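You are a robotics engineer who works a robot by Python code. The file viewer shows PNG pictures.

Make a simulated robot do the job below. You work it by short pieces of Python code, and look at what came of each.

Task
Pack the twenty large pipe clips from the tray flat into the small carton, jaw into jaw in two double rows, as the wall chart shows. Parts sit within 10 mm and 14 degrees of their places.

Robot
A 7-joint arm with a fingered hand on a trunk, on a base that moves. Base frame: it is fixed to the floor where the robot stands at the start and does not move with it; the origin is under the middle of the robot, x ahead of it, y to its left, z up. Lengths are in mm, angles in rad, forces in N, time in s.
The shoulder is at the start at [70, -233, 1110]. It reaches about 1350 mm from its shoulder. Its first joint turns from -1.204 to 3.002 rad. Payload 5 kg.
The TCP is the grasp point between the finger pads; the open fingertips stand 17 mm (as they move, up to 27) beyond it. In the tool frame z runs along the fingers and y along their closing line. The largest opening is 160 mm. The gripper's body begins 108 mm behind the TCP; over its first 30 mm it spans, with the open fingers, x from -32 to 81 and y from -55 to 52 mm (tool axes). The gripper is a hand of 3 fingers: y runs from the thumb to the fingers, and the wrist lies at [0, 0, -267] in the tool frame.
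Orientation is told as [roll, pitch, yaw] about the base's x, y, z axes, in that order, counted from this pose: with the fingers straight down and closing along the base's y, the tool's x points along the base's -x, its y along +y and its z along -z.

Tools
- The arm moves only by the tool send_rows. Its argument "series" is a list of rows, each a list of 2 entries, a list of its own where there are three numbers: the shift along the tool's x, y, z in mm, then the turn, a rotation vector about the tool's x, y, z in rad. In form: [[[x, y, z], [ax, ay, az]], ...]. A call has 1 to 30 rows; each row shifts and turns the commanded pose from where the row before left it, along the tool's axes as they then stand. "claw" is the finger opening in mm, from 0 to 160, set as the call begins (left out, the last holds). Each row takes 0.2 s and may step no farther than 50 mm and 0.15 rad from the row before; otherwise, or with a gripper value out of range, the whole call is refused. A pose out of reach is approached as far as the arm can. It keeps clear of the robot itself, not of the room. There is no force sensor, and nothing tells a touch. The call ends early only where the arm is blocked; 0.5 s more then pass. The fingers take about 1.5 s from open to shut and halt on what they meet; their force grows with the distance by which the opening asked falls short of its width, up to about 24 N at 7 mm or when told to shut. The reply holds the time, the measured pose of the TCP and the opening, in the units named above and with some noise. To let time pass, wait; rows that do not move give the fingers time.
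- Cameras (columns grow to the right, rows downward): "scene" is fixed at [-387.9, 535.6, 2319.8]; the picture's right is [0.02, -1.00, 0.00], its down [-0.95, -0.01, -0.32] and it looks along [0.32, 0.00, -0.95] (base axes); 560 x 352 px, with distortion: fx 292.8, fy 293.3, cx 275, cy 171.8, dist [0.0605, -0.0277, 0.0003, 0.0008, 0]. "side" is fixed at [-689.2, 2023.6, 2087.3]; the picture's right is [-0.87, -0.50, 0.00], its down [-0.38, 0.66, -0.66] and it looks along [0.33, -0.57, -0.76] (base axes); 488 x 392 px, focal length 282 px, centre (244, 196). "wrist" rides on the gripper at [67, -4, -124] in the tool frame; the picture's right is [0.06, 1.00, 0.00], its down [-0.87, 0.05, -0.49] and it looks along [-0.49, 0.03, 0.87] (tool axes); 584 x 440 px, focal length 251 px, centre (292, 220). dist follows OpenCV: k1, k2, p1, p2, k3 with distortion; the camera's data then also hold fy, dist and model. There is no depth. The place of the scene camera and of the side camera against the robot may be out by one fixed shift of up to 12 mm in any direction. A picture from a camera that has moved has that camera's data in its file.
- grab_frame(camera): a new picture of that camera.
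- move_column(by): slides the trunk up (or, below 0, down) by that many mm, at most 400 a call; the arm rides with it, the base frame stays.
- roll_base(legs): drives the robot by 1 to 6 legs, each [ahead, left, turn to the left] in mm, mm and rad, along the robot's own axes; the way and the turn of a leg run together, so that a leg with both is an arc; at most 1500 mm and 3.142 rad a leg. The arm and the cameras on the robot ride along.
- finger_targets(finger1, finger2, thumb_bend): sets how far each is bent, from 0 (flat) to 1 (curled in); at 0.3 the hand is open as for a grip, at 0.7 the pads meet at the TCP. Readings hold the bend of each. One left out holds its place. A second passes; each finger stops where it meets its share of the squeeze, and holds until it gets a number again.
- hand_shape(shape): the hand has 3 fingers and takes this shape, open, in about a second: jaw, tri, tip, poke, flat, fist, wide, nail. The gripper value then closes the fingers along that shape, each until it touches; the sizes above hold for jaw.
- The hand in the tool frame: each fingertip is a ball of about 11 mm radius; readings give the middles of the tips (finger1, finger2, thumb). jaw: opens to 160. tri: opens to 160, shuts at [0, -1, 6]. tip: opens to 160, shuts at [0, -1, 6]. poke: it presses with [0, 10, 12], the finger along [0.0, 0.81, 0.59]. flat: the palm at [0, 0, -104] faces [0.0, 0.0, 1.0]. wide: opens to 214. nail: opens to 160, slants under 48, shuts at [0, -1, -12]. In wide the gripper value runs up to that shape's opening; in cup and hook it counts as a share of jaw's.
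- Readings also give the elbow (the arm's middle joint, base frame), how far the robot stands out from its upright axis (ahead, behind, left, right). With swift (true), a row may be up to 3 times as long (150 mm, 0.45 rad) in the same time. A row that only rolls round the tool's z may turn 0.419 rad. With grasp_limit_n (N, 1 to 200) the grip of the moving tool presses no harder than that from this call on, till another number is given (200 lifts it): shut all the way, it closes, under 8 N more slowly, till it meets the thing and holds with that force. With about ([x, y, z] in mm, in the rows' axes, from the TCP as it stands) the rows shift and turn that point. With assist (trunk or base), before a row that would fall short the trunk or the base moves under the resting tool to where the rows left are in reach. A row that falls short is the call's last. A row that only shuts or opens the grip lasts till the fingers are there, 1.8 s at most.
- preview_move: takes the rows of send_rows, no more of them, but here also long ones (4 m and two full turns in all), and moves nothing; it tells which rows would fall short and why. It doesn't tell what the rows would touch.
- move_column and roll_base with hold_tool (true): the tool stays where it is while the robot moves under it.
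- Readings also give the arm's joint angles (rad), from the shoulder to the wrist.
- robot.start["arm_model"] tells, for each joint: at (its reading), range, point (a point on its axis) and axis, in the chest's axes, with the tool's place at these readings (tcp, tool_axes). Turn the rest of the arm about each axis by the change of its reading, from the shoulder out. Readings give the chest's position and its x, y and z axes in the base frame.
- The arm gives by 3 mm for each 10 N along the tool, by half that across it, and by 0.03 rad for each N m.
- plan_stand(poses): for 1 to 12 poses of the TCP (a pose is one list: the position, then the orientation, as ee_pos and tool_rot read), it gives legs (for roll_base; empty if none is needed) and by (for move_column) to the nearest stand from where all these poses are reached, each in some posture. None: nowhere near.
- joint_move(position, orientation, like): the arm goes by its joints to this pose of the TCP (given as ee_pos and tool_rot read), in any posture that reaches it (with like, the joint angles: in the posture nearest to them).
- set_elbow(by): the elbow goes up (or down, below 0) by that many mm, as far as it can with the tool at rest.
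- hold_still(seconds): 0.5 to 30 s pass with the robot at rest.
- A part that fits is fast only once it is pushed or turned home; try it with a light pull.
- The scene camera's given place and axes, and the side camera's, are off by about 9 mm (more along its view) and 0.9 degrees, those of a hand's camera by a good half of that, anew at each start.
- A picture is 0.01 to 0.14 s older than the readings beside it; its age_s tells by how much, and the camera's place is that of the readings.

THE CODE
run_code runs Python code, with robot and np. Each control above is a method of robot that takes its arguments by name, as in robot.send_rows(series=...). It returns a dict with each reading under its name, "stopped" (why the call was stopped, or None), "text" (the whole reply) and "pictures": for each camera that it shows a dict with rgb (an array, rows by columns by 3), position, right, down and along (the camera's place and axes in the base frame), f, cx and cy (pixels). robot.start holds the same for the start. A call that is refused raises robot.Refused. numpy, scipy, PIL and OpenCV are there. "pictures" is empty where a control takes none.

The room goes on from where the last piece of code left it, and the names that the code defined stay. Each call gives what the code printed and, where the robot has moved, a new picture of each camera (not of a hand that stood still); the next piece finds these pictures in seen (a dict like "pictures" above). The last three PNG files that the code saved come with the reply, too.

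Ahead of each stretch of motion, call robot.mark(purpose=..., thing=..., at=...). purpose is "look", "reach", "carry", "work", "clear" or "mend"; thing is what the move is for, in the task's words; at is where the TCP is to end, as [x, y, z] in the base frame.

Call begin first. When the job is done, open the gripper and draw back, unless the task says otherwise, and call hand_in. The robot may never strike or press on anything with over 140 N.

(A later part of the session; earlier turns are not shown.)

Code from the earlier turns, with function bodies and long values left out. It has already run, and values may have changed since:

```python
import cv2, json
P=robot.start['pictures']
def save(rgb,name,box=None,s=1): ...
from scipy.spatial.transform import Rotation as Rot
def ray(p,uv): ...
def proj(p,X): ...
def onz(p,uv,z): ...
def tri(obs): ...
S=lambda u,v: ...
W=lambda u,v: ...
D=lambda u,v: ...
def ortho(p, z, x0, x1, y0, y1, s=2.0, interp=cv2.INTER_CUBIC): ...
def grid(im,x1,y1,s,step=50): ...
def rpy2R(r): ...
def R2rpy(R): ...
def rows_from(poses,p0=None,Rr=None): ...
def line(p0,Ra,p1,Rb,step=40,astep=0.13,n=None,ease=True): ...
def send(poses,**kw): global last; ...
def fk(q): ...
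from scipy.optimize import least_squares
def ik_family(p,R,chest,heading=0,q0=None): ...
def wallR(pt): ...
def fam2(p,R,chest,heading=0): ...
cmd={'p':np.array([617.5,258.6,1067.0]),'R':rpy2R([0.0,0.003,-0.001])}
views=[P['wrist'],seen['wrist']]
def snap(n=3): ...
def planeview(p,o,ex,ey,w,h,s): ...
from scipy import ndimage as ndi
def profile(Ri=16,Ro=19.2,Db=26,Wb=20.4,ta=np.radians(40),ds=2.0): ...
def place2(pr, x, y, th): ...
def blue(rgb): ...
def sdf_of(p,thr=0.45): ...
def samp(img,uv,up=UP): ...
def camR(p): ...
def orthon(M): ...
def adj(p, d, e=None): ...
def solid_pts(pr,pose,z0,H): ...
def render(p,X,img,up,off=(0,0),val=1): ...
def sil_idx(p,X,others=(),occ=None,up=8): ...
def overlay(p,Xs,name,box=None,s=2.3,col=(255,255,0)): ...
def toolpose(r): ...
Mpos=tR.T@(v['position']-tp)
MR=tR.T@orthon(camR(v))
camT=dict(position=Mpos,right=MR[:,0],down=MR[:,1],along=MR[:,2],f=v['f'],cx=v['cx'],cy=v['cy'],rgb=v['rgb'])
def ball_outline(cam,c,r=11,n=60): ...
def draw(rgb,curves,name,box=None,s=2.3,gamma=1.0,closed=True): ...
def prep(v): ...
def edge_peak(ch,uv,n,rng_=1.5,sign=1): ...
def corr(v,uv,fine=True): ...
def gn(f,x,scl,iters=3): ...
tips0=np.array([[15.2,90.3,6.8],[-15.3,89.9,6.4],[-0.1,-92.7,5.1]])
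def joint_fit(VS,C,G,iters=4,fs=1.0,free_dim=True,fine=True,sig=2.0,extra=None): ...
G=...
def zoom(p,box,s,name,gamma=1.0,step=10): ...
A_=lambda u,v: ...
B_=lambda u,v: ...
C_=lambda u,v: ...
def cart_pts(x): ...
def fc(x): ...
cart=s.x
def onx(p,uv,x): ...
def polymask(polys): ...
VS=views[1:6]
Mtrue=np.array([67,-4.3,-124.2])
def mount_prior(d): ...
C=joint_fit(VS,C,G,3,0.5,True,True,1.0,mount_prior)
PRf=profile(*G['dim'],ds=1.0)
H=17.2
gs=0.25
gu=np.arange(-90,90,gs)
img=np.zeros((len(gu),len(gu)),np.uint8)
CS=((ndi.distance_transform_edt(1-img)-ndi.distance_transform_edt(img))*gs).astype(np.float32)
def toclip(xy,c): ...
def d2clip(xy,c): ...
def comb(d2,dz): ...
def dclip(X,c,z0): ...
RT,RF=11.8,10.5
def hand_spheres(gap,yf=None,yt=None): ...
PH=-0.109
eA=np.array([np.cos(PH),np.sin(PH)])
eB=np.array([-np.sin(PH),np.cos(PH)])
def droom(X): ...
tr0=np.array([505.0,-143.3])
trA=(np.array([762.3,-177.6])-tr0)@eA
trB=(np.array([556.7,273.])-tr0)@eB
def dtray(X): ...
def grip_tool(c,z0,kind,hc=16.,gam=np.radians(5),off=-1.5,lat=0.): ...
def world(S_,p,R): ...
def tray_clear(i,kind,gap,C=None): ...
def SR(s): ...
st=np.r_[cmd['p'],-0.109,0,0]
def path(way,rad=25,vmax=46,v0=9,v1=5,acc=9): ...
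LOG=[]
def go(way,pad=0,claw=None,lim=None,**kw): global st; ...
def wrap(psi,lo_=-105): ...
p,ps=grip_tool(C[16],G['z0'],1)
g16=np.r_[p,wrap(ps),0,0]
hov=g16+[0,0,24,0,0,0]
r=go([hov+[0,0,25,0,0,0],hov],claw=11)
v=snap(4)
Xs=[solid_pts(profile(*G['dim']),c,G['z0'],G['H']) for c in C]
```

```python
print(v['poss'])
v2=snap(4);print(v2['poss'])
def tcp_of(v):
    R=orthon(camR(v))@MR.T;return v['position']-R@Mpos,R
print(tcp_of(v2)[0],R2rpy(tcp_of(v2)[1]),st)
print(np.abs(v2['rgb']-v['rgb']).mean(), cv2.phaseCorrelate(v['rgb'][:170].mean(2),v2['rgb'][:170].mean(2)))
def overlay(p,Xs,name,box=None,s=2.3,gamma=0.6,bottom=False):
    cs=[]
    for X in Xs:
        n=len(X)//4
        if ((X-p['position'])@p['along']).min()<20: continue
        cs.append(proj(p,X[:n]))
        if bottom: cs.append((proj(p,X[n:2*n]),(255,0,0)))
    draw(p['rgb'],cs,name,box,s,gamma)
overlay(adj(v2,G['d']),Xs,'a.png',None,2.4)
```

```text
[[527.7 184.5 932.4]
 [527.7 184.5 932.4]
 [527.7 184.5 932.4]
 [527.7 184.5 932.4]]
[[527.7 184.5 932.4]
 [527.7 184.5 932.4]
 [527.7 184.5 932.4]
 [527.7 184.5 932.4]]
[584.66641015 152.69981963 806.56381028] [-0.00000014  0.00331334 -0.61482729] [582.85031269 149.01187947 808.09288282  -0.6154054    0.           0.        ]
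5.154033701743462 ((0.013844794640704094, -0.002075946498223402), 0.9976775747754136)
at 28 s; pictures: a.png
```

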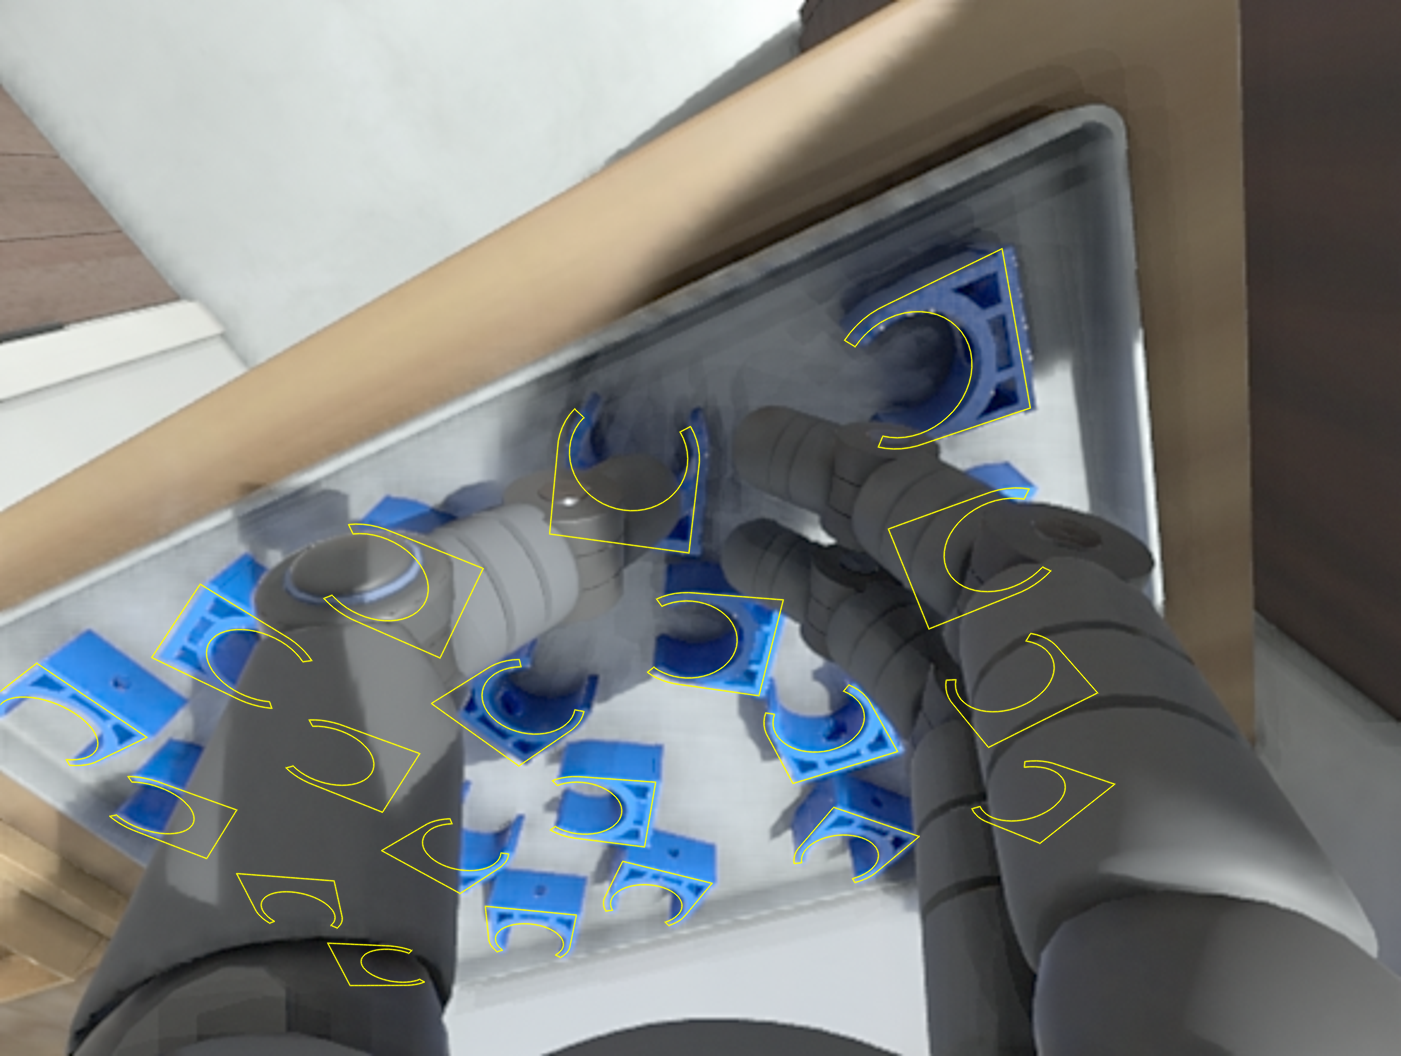

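```python
def hand_mask(tips,margin=1.5):
    tips=np.array(tips);cq=adj(camT,G['d']);m=np.zeros((440,584),np.uint8)
    gap=(tips[0,1]+tips[1,1])/2-tips[2,1]-23
    def cap(a,b,r0,r1):
        hull=[]
        for c,r in((a,r0),(b,r1)): hull.append(ball_outline(cq,c,r+margin,24))
        cv2.fillConvexPoly(m,cv2.convexHull(np.round(np.concatenate(hull)).astype(np.int32)),1)
    for k in(0,1):
        T=tips[k];g=2*(T[1]-11);sf=np.radians(52-0.24*g);Hb=T+26*np.array([0,np.sin(sf),-np.cos(sf)]);M=np.array([T[0],48+g*.2,-52])
        cap(T,Hb,9.6,10.5);cap(Hb,M,12,13.5);cap(M,[T[0],38,-85],13.5,14)
    T=tips[2];g=-2*(T[1]+12);s_=np.radians(33-0.28*g);Hb=T+26*np.array([0,-np.sin(s_),-np.cos(s_)]);M=np.array([0,-51-g*.22,-58])
    cap(T,Hb,11.2,12);cap(Hb,M,14.5,16);cap(M,[0,-45,-85],16,16)
    m[420:]=1
    return m.astype(np.float32)
v=views[-1]=v2;v['r']=r;v['occ']=hand_mask(r['fingertips']);prep(v)
cs,_=cv2.findContours(v['occ'].astype(np.uint8),cv2.RETR_LIST,cv2.CHAIN_APPROX_NONE)
VS=views[1:7];G['e']=np.r_[G['e'],np.zeros((1,6))]
C=joint_fit(VS,C,G,3,2.5,True,False,2.0,mount_prior);C=joint_fit(VS,C,G,4,0.5,True,True,1.0,mount_prior)
print(np.round(G['e'],4));print(adj(camT,G['d'])['position'])
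Xs=[solid_pts(profile(*G['dim']),c,G['z0'],G['H']) for c in C];q=adj(v,G['d'],G['e'][-1])
draw(v['rgb'],[proj(q,X[:len(X)//4]) for X in Xs]+[(c[:,0].astype(float),(255,0,0)) for c in cs],'a.png',None,2.4,0.6)
```

```text
0 7286 rms 0.732 [  2.72   -1.878   0.543  -0.009  -0.003  -0.006 762.524  17.062  15.877  18.911  27.25   20.311   0.61    0.093]
1 7293 rms 0.744 [  2.707  -1.797   0.583  -0.009  -0.003  -0.006 762.647  16.938  15.822  18.853  27.249  20.268   0.596   0.076]
2 7307 rms 0.746 [  2.705  -1.784   0.593  -0.01   -0.003  -0.006 762.708  16.888  15.818  18.824  27.23   20.248   0.591   0.055]
0 7330 rms 0.234 [  2.671  -1.784   0.568  -0.008  -0.003  -0.006 762.102  17.181  15.931  18.988  27.345  20.442   0.62    0.033]
1 7343 rms 0.226 [  2.616  -1.783   0.555  -0.007  -0.002  -0.006 761.695  17.287  16.012  19.121  27.4    20.531   0.636   0.062]
2 7315 rms 0.222 [  2.587  -1.788   0.542  -0.007  -0.002  -0.006 761.506  17.351  16.068  19.188  27.384  20.561   0.645   0.081]
3 7297 rms 0.219 [  2.576  -1.794   0.533  -0.006  -0.002  -0.006 761.439  17.378  16.089  19.224  27.352  20.576   0.65    0.093]
[[ 0.269   0.3137  0.3939 -0.0006 -0.0012  0.001 ]
 [ 0.1347  0.1914 -0.4792  0.0003 -0.0002  0.0004]
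 [-0.1231  0.2315 -0.14    0.0003  0.0007  0.0007]
 [ 0.0305  0.0488  0.4104  0.0008 -0.0007 -0.0012]
 [ 0.0316 -0.1556 -0.2627 -0.0005  0.001  -0.0004]
 [-0.3428 -0.6298  0.0774 -0.001   0.0003  0.0001]]
[  66.7495867    -4.39381871 -124.26959003]
at 28 s; pictures: a.png
```

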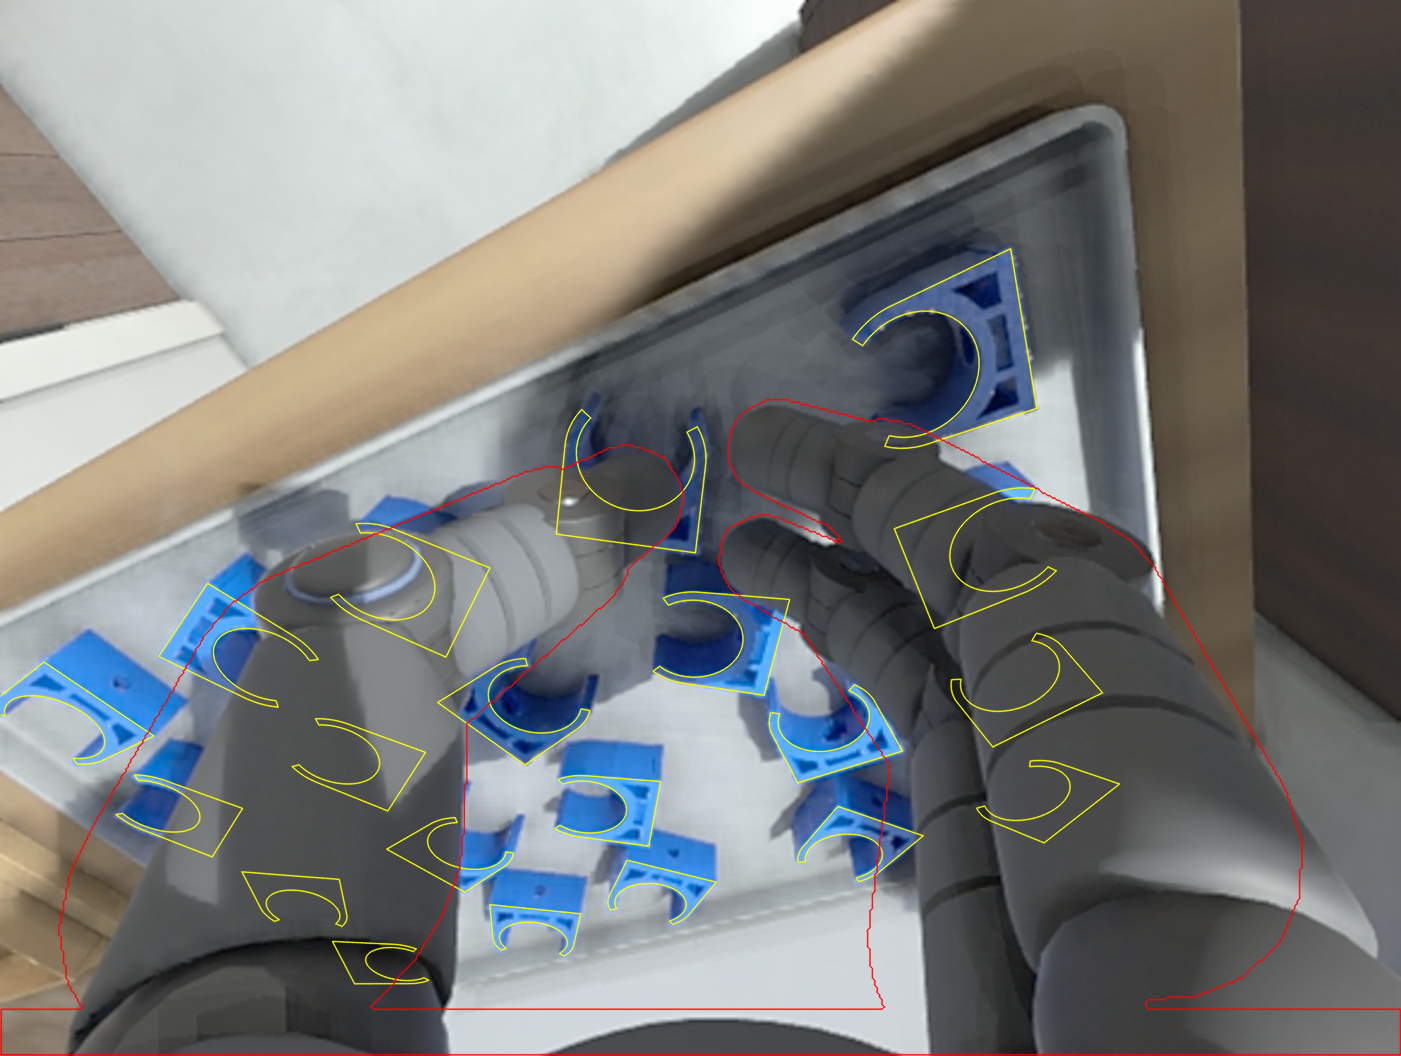

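```python
CT=adj(camT,G['d']);CTR=camR(CT)
def tcp_from(q):
    R=camR(q)@CTR.T;return q['position']-R@CT['position'],R
def state_of(p,R,psi_ref):
    z=R[:,2];ax=np.cross([0,0,-1.],z);tv=ax/ (np.linalg.norm(ax)+1e-12)*np.arcsin(np.linalg.norm(ax))
    ps=R2rpy(Rot.from_rotvec(-tv).as_matrix()@R)[2];ps+=2*np.pi*np.round((psi_ref-ps)/2/np.pi)
    return np.r_[p,ps,tv[:2]]
PRf=profile(*G['dim'],ds=1.0);PRm=profile(*G['dim']);H=G['H']
now=state_of(*tcp_from(q),st[3]);err=now-st;print(now,err,C[16])
p,ps=grip_tool(C[16],G['z0'],1);g16=np.r_[p,wrap(ps),0,0];print(g16)
r=go([g16-np.r_[err[:2]*.7,0,0,0,0]],v0=6,v1=4)
v=snap(4);v['r']=r;views.append(v);print(state_of(*tcp_from(adj(v,G['d'])),st[3])-g16)
overlay(adj(v,G['d']),Xs,'a.png',(190,120,420,300),5,0.5)
```

```text
[584.29257116 151.950338   806.66050337  -0.61472261   0.00090061   0.00298617] [ 1.44225847  2.93845853 -1.43237945  0.00068278  0.00090061  0.00298617] [573.03669679 136.61288432   2.44040611]
[583.82565473 149.31754435 783.63858125  -0.61392008   0.           0.        ]
t 29.1 pos [582.9, 148.6, 785.7] err [0.1 1.3 2.1] [-0.001  0.003 -0.   ] gap 10.7 stop None
   tips [[15.1, 15.6, 5.9], [-15.3, 15.9, 5.9], [0.2, -18.0, 4.7]] q [1.55, 0.85, -2.06, 2.09, -1.13, -0.26, 1.8] elbow clr 320
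[ 0.60424352  1.62060226 -0.57569415 -0.00037056  0.00117591  0.00313374]
at 29 s; pictures: scene, wrist, side, a.png
```

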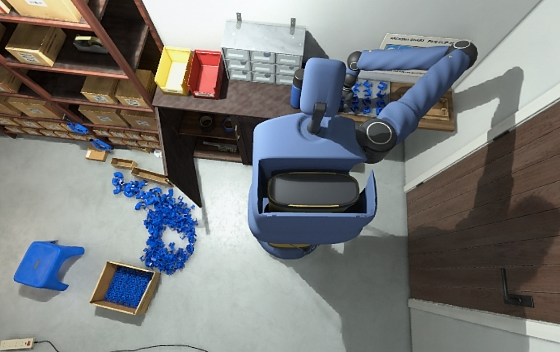

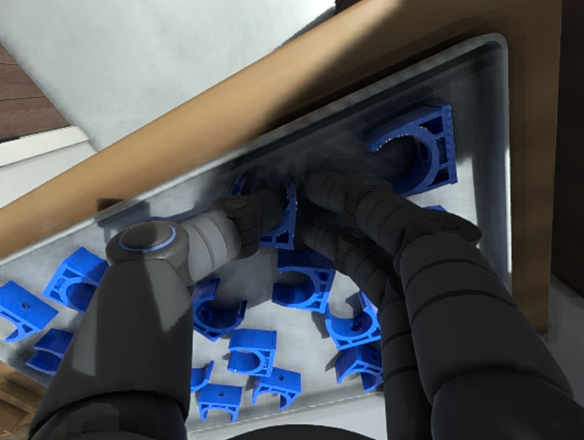

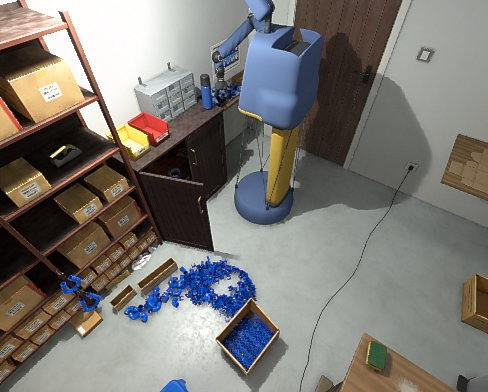

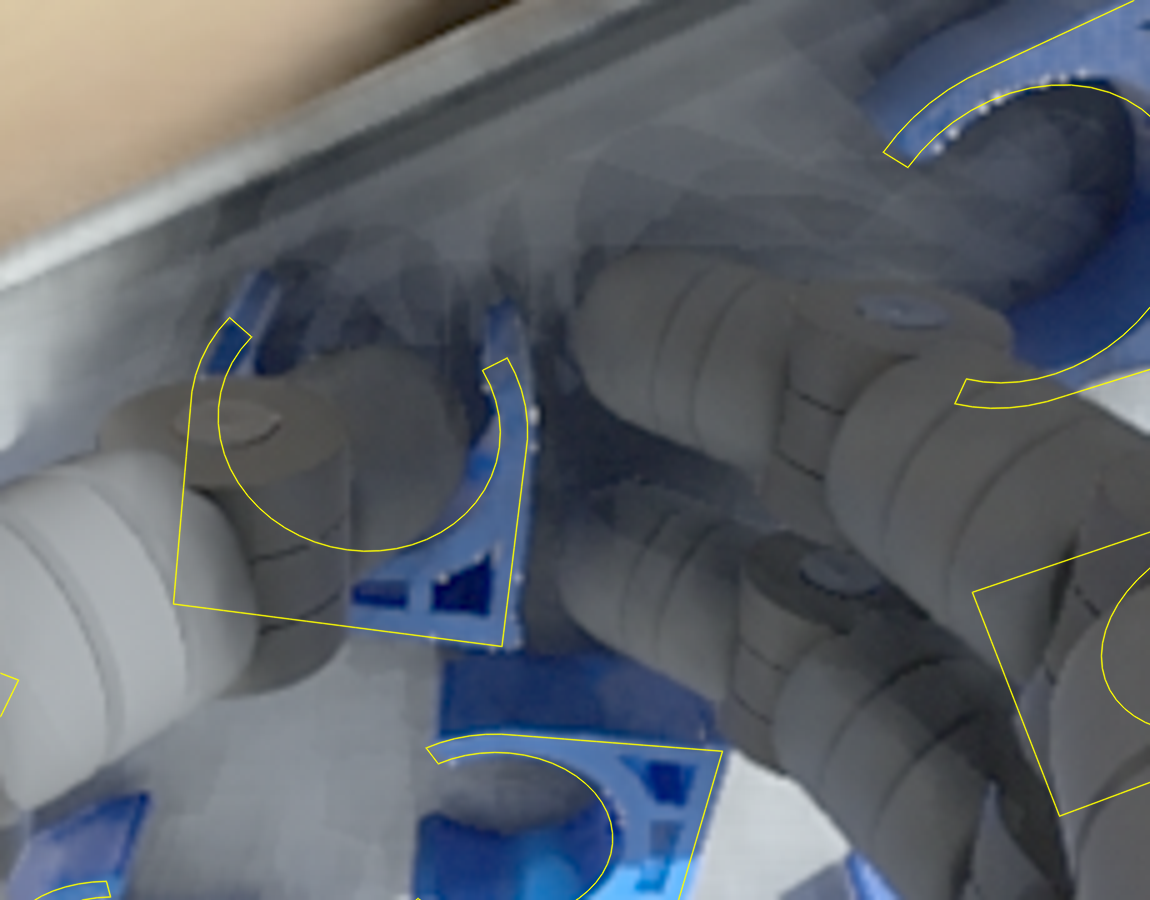

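```python
tp,tR=toolpose(robot.start)
Mpos=tR.T@(P['wrist']['position']-tp);MR=tR.T@orthon(camR(P['wrist']));print(Mpos,Rot.from_matrix(camR(camT).T@MR).as_rotvec())
camT=dict(position=Mpos,right=MR[:,0],down=MR[:,1],along=MR[:,2],f=251.4,cx=292.,cy=220.,rgb=None)
for v in views[5:]:
    a,B=tcp_of(v);print(np.round(a-v['r']['ee_pos'],2) if 'r' in v else a.round(1),np.round(R2rpy(B)-v['r']['tool_rot'],4) if 'r' in v else '')
# tip outlines
data=[(views[3],tips0,[(-.25,1),(-.25,1),(.1,1)]),(views[2],tips0,[(-.25,1),(-.25,1),(.1,1)]),(views[1],tips0,[(-.25,1),(-.25,1),(.1,1)])]
def tip_pts(v,cam,c,r,dirv):
    o=ball_outline(cam,c,r,90)[:-1];cc=proj(cam,c)[0];n=o-cc;n/=np.linalg.norm(n,axis=1)[:,None]
    return o,n
cam=adj(camT,np.r_[MR.T@(Mtrue-Mpos),G['d'][3:]])
cv_=[ball_outline(cam,c,r_) for c,r_ in zip(tips0,(9.7,9.7,11.2))]
draw(views[3]['rgb'],cv_,'a.png',(40,150,584,320),2.6,0.6)
t7=np.array(views[6]['r']['fingertips'])
draw(views[6]['rgb'],[ball_outline(cam,c,r_) for c,r_ in zip(t7,(9.7,9.7,11.2))],'b.png',(220,150,380,270),8,0.45)
```

```text
[  64.9604796    -5.95309126 -123.89978529] [-0.00045795  0.00178953 -0.00039119]
[ 567.1 -108.7  846.7] 
[-0.01  0.55  0.15] [ 0.0016  0.0017 -0.0021]
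[ 0.55  1.59 -0.95] [ 0.0008  0.0016 -0.0015]
at 29 s; pictures: a.png, b.png
```

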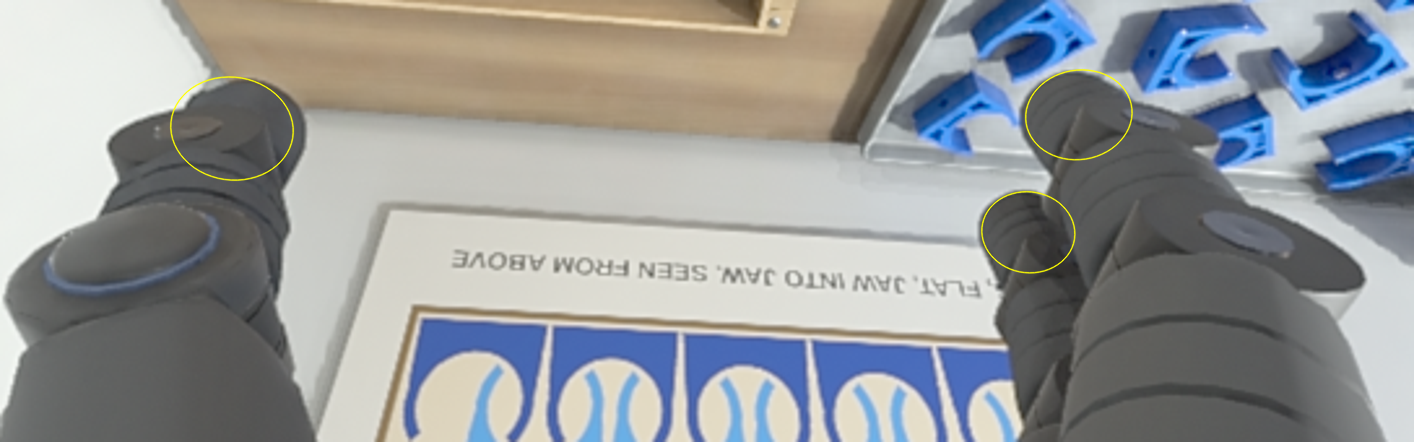

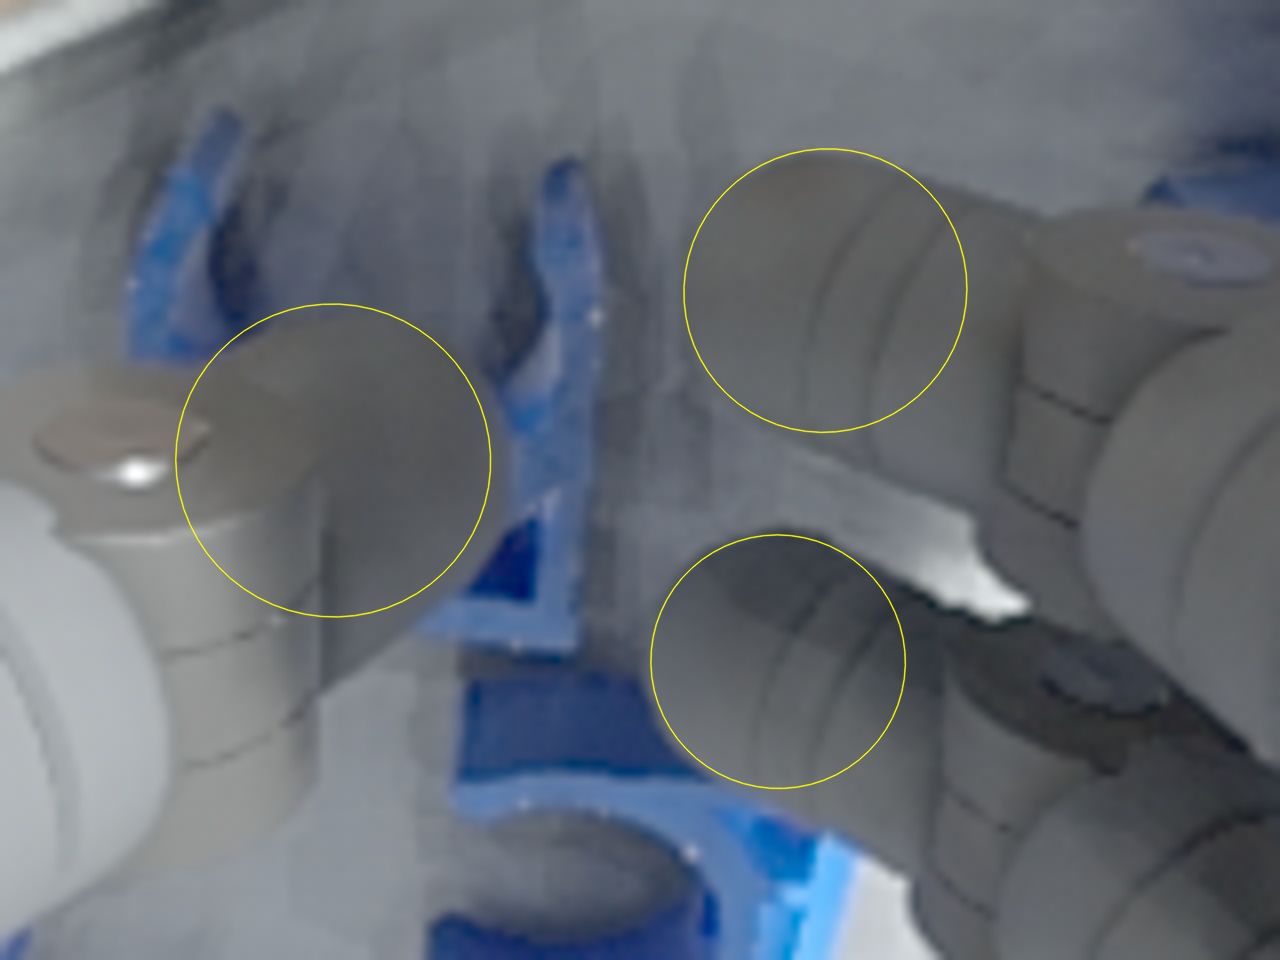

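```python
prs=[(P['wrist'],robot.start),(views[6],views[6]['r']),(views[7],views[7]['r'])]
Ms=[];MRs=[]
for v,r in prs:
    tp,tR=toolpose(r);Ms.append(tR.T@(v['position']-tp));MRs.append(Rot.from_matrix(tR.T@orthon(camR(v))))
print(np.round(Ms,2))
Mpos=np.array([65.0,-5.7,-124.2]);MR=Rot.concatenate(MRs).mean().as_matrix()
camT=dict(position=Mpos,right=MR[:,0],down=MR[:,1],along=MR[:,2],f=251.4,cx=292.,cy=220.,rgb=None)
Mtrue=np.array([66.9,-5.0,-124.2])
v=views[7];v['occ']=hand_mask(v['r']['fingertips']);prep(v)
VS=views[1:8];G['e']=np.r_[G['e'],np.zeros((1,6))]
C=joint_fit(VS,C,G,2,2.5,True,False,2.0,mount_prior);C=joint_fit(VS,C,G,5,0.5,True,True,1.0,mount_prior)
print(np.round(G['e'],4));CT=adj(camT,G['d']);CTR=camR(CT);print(CT['position'])
PRf=profile(*G['dim'],ds=1.0);PRm=profile(*G['dim']);H=G['H']
p,ps=grip_tool(C[16],G['z0'],1);print('off target',state_of(*tcp_from(adj(v,G['d'],G['e'][-1])),st[3])-np.r_[p,wrap(ps),0,0])
st[:3]+=[0.3,1.3,0];cmd['p']=st[:3].copy()
r=go([],pad=1,claw=0,lim=8);print(r['bend'])
v=snap(4);v['r']=r;views.append(v)
Xs=[solid_pts(PRm,c,G['z0'],G['H']) for c in C]
overlay(adj(v,G['d']),Xs,'a.png',(190,120,420,300),5,0.5)
```

```text
[[  64.96   -5.95 -123.9 ]
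 [  65.09   -5.58 -124.15]
 [  65.23   -4.33 -123.06]]
0 8022 rms 0.741 [  1.074  -1.282  -0.677  -0.008  -0.002  -0.007 763.317  17.104  15.925  18.897  27.289  20.364   0.609   0.093]
1 8064 rms 0.764 [  1.097  -1.26   -0.659  -0.009  -0.002  -0.007 763.514  17.003  15.89   18.821  27.263  20.273   0.596   0.055]
0 8057 rms 0.231 [  1.04   -1.249  -0.683  -0.007  -0.002  -0.007 762.985  17.304  16.006  18.998  27.342  20.439   0.626   0.039]
1 8061 rms 0.222 [  0.983  -1.227  -0.684  -0.006  -0.001  -0.007 762.655  17.411  16.069  19.145  27.394  20.539   0.642   0.083]
2 8009 rms 0.219 [  0.959  -1.225  -0.69   -0.006  -0.001  -0.006 762.536  17.45   16.102  19.221  27.391  20.583   0.651   0.108]
3 8021 rms 0.216 [  0.943  -1.22   -0.695  -0.006  -0.001  -0.006 762.5    17.46   16.113  19.255  27.387  20.608   0.655   0.122]
4 8027 rms 0.215 [  0.939  -1.22   -0.696  -0.006  -0.001  -0.006 762.479  17.472  16.116  19.272  27.373  20.625   0.657   0.129]
[[ 0.1246  0.6006  0.6376 -0.0004 -0.0007  0.0008]
 [-0.0393  0.3709 -0.2664  0.0007  0.0002  0.0005]
 [ 0.0251  0.2421 -0.1181  0.0003 -0.      0.0005]
 [-0.0445  0.159   0.3496  0.001  -0.0005 -0.0007]
 [-0.1236 -0.0236 -0.2953 -0.0005  0.0012 -0.    ]
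 [-0.2177 -0.412   0.1725 -0.0011  0.0001  0.0003]
 [ 0.2753 -0.937  -0.48   -0.0007 -0.0001 -0.0006]]
[  66.46078674   -4.84996628 -124.20594402]
off target [ 0.26574543  0.90708911 -0.60879494 -0.00498997 -0.00176853  0.00373459]
t 30.0 pos [582.7, 148.8, 785.6] err [-0.4  0.2  2. ] [-0.001  0.003 -0.   ] gap 0.8 stop None
   tips [[14.6, 8.7, 6.2], [-15.4, 10.8, 6.0], [0.0, -11.8, 4.6]] q [1.55, 0.85, -2.06, 2.09, -1.13, -0.26, 1.8] elbow clr 320
[0.71, 0.7, 0.7]
at 30 s; pictures: scene, wrist, side, a.png
```

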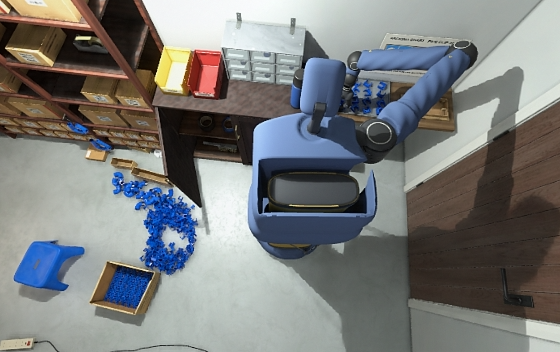

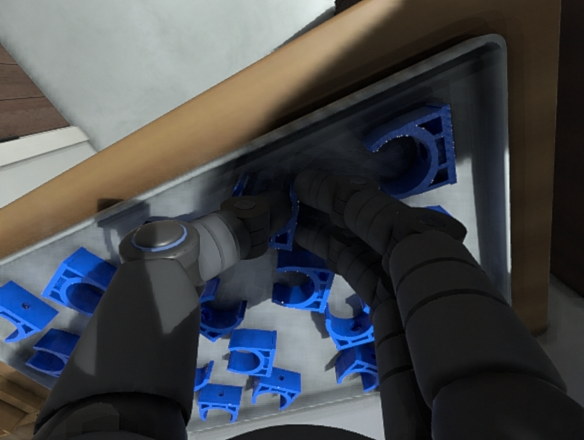

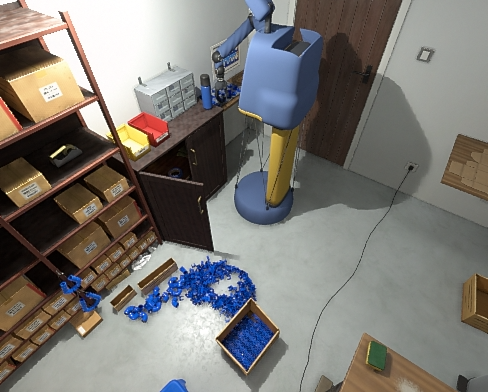

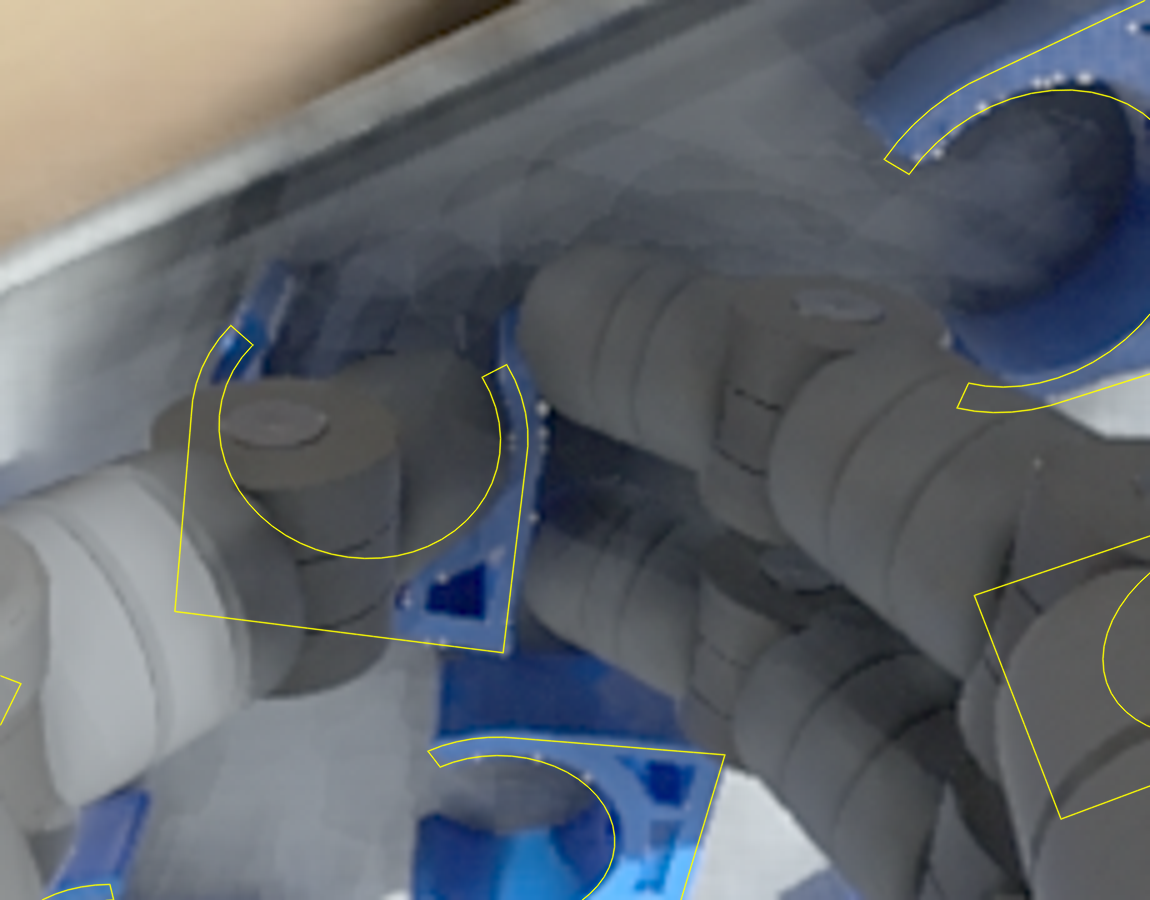

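```python
robot.mark(purpose='carry',thing='pipe clip',at=[620,-430,790])
vg=views[-1]
r=go([st+[0,-15,45,0,0,0]][:0]+[st+[0,0,25,0,0,0],st+[0,-40,55,0,0,0]],v0=6)
v=snap(4);v['r']=r;views.append(v)
a=np.concatenate([vg['rgb'][140:280,200:360],v['rgb'][140:280,200:360]],1)
save(255*(np.clip(a,0,255)/255)**.5,'a.png',None,4.4)
```

```text
t 31.4 pos [582.4, 109.5, 839.3] err [-0.7  0.9  0.7] [ 0.     0.002 -0.   ] gap 0.1 stop None
   tips [[14.6, 8.7, 6.2], [-15.3, 10.2, 6.9], [0.0, -11.8, 4.6]] q [1.62, 0.94, -2.04, 2.13, -1.19, -0.2, 1.76] elbow clr 284
at 31 s; pictures: scene, wrist, side, a.png
```

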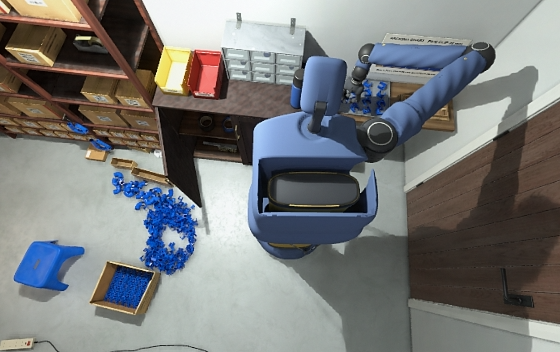

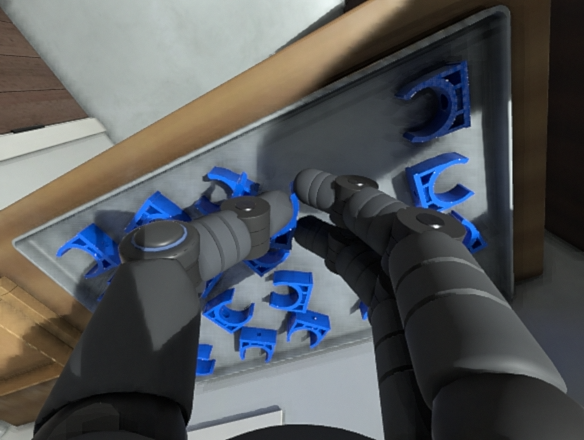

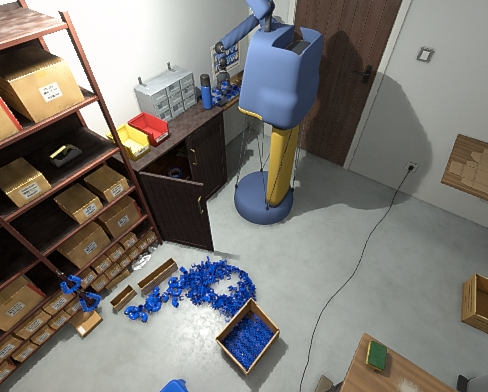

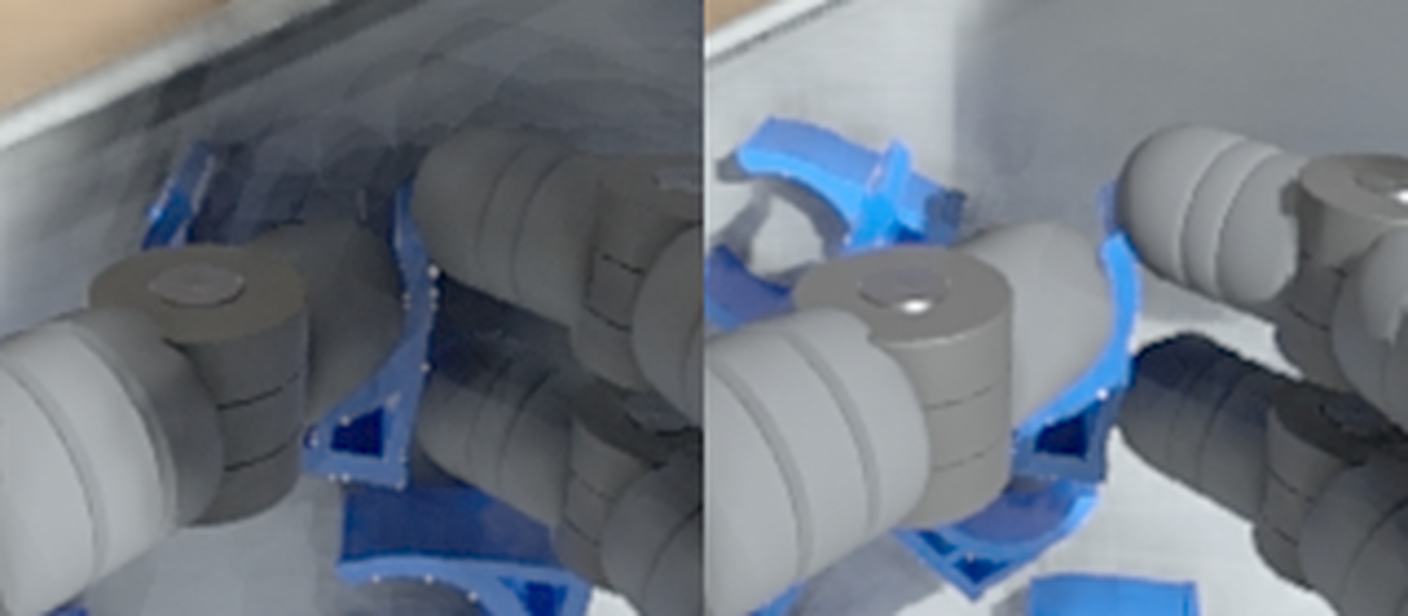

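```python
qs=[adj(v,G['d'],G['e'][k]) for k,v in enumerate(VS)]
q2,q3=qs[1],qs[2]
obs=[A_(197,188),A_(240,218),A_(668,1036),A_(682,1019),A_(625,577),A_(675,677),A_(485,572),A_(528,667),A_(680,522),A_(722,608),
 A_(790,926),A_(822,995),A_(668,920),A_(832,868),A_(858,932),B_(637,345),B_(607,366),B_(432,1091),B_(446,1108),B_(412,990),B_(362,749),B_(353,832),B_(420,444),C_(143,936),C_(120,921)]
def fc2(x):
    X=cart_pts(x)
    return np.r_[fc(x),proj(qs[4],X[15])[0]-[298/2.3-.5,317/2.3-.5],proj(qs[4],X[16])[0]-[253/2.3-.5,341/2.3-.5]][:50]
s=least_squares(fc2,cart,loss='soft_l1',f_scale=.5);cart=s.x;print(np.round(cart,3))
def cw(a,b,z=0): 
    c,s_=np.cos(cart[2]),np.sin(cart[2]);a,b,z=np.broadcast_arrays(a,b,z);return np.stack([cart[0]+c*a-s_*b,cart[1]+s_*a+c*b,z*1.],-1)
def cart_curves(q):
    L,Wd,t,zf,zr,bl,bd,bh,m=cart[3:];l,w=L/2,Wd/2;out=[]
    def rect(a0,a1,b0,b1,z,col):
        k=np.linspace(0,1,12)[:-1];a=np.r_[a0+(a1-a0)*k,a1+0*k,a1+(a0-a1)*k,a0+0*k];b=np.r_[b0+0*k,b0+(b1-b0)*k,b1+0*k,b1+(b0-b1)*k]
        X=cw(a,b,z)
        if ((X-q['position'])@q['along']).min()>15: out.append((proj(q,X),col))
    rect(-w,w,-l,l,zr,(0,255,0));rect(-w-t,w+t,-l-t,l+t,zr,(0,255,0));rect(-w,w,-l,l,zf,(255,0,0))
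    for a0,b0 in((-m-bd,-l),(w-2*m-bd,-l),(m,l-bl),(-w+2*m,l-bl)): rect(a0,a0+bd,b0,b0+bl,zf+bh,(0,255,255))
    return out
draw(views[3]['rgb'],cart_curves(qs[2]),'a.png',(30,0,400,180),3.7,0.8)
draw(views[4]['rgb'],cart_curves(qs[3]),'b.png',(0,60,220,260),5,0.8)
draw(views[5]['rgb'],cart_curves(qs[4]),'c.png',(0,90,200,290),5,0.8)
```

```text
[ 583.19  -365.625   -0.107  240.349  111.638    2.973  761.543  787.995   19.881   13.067   18.172    0.107]
at 31 s; pictures: a.png, b.png, c.png
```

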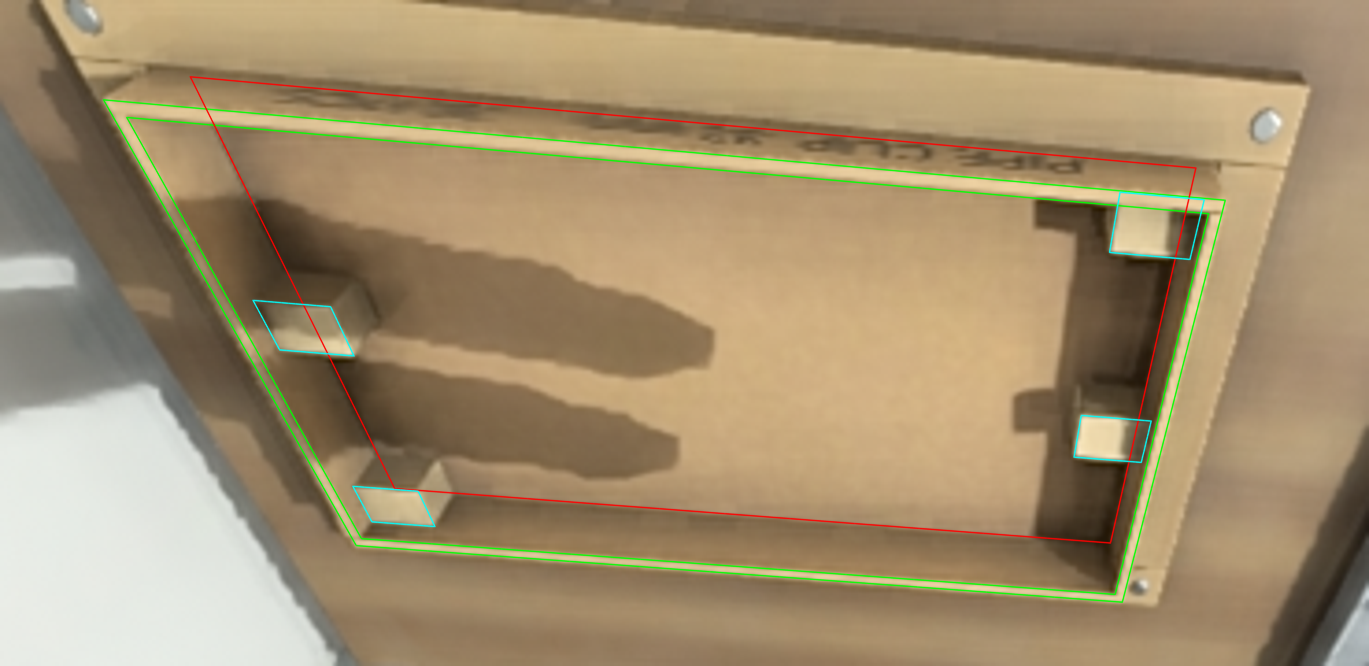

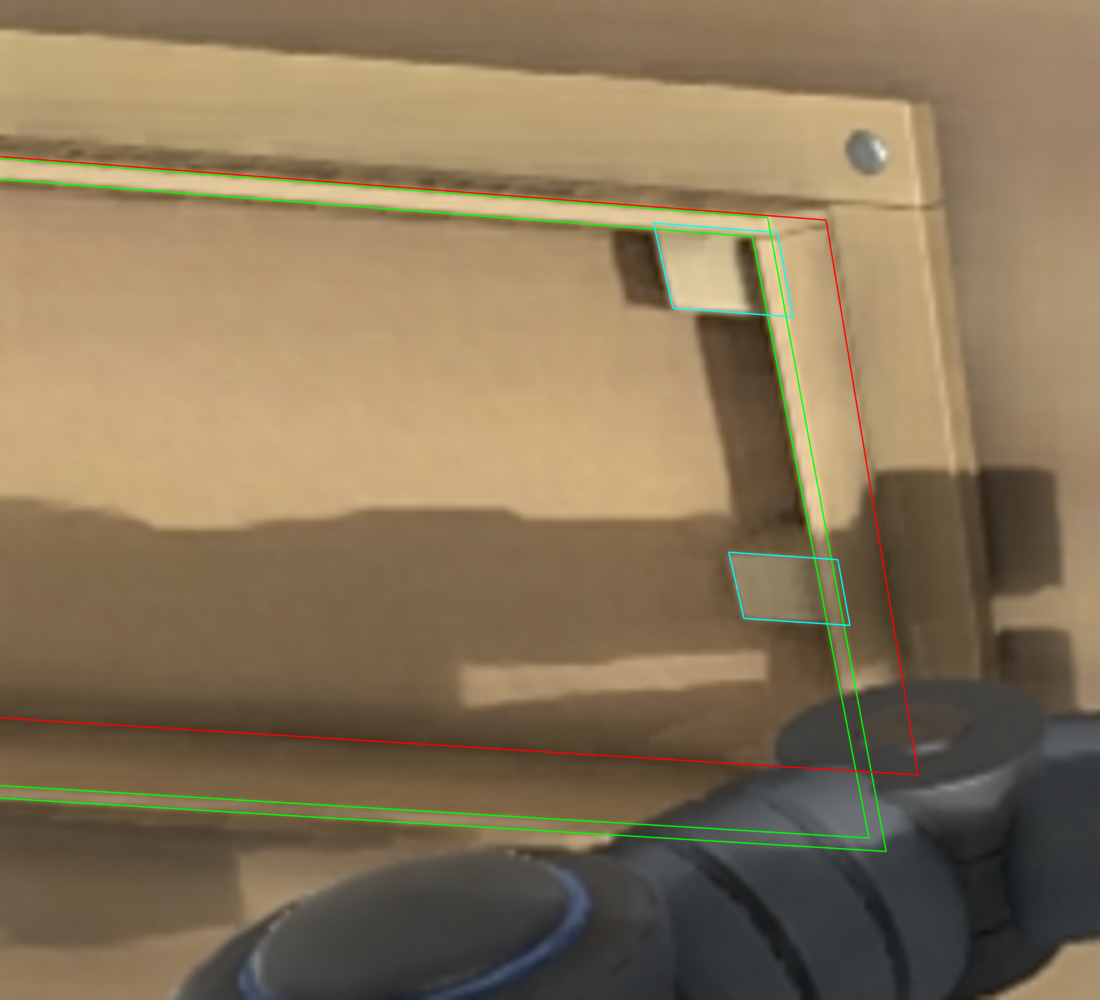

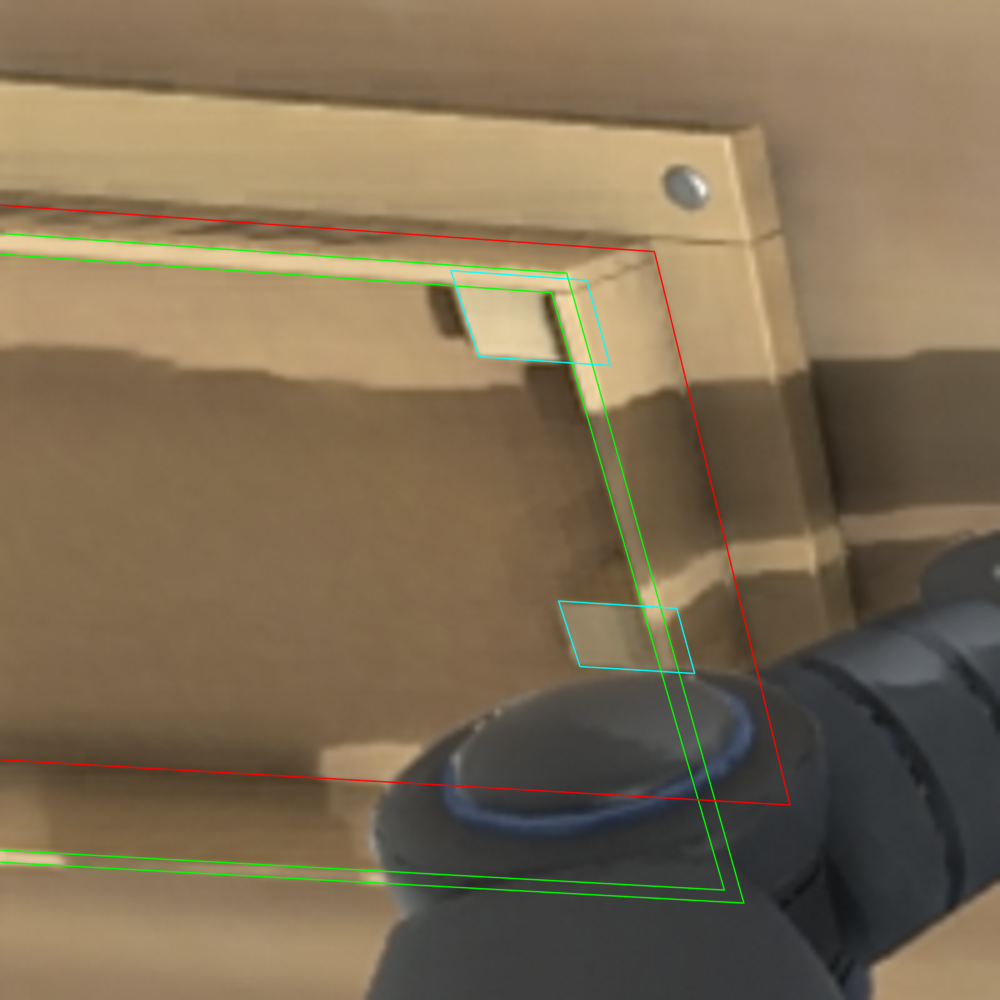

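```python
def clipview(q,c,z,s=10):
    v_=np.array([np.cos(c[2]),np.sin(c[2]),0]);u=np.array([v_[1],-v_[0],0])
    return planeview(q,np.r_[c[:2],z]-u*26+v_*18,u,-v_,52,52,s)
ims=[]
for k,i in((4,19),(3,19),(4,18),(1,17),(6,15),(3,18)):
    im=clipview(qs[k],C[i],G['z0']+H,9);im=(255*(im/255.)**.7).astype(np.uint8)
    cv2.polylines(im,[np.round(np.c_[(PRf[:,0]+26)*9,(18-PRf[:,1])*9]*16).astype(np.int32)],True,(255,255,0),1,cv2.LINE_AA,4)
    for a in range(-25,26,5):
        cv2.line(im,((a+26)*9,455),((a+26)*9,467),(255,0,0));cv2.line(im,(0,(18-a+5)*9),(10,(18-a+5)*9),(255,0,0))
    ims.append(im)
save(np.concatenate([np.concatenate(ims[:3],1),np.concatenate(ims[3:],1)],0),'a.png')
```

```text
at 31 s; pictures: a.png
```

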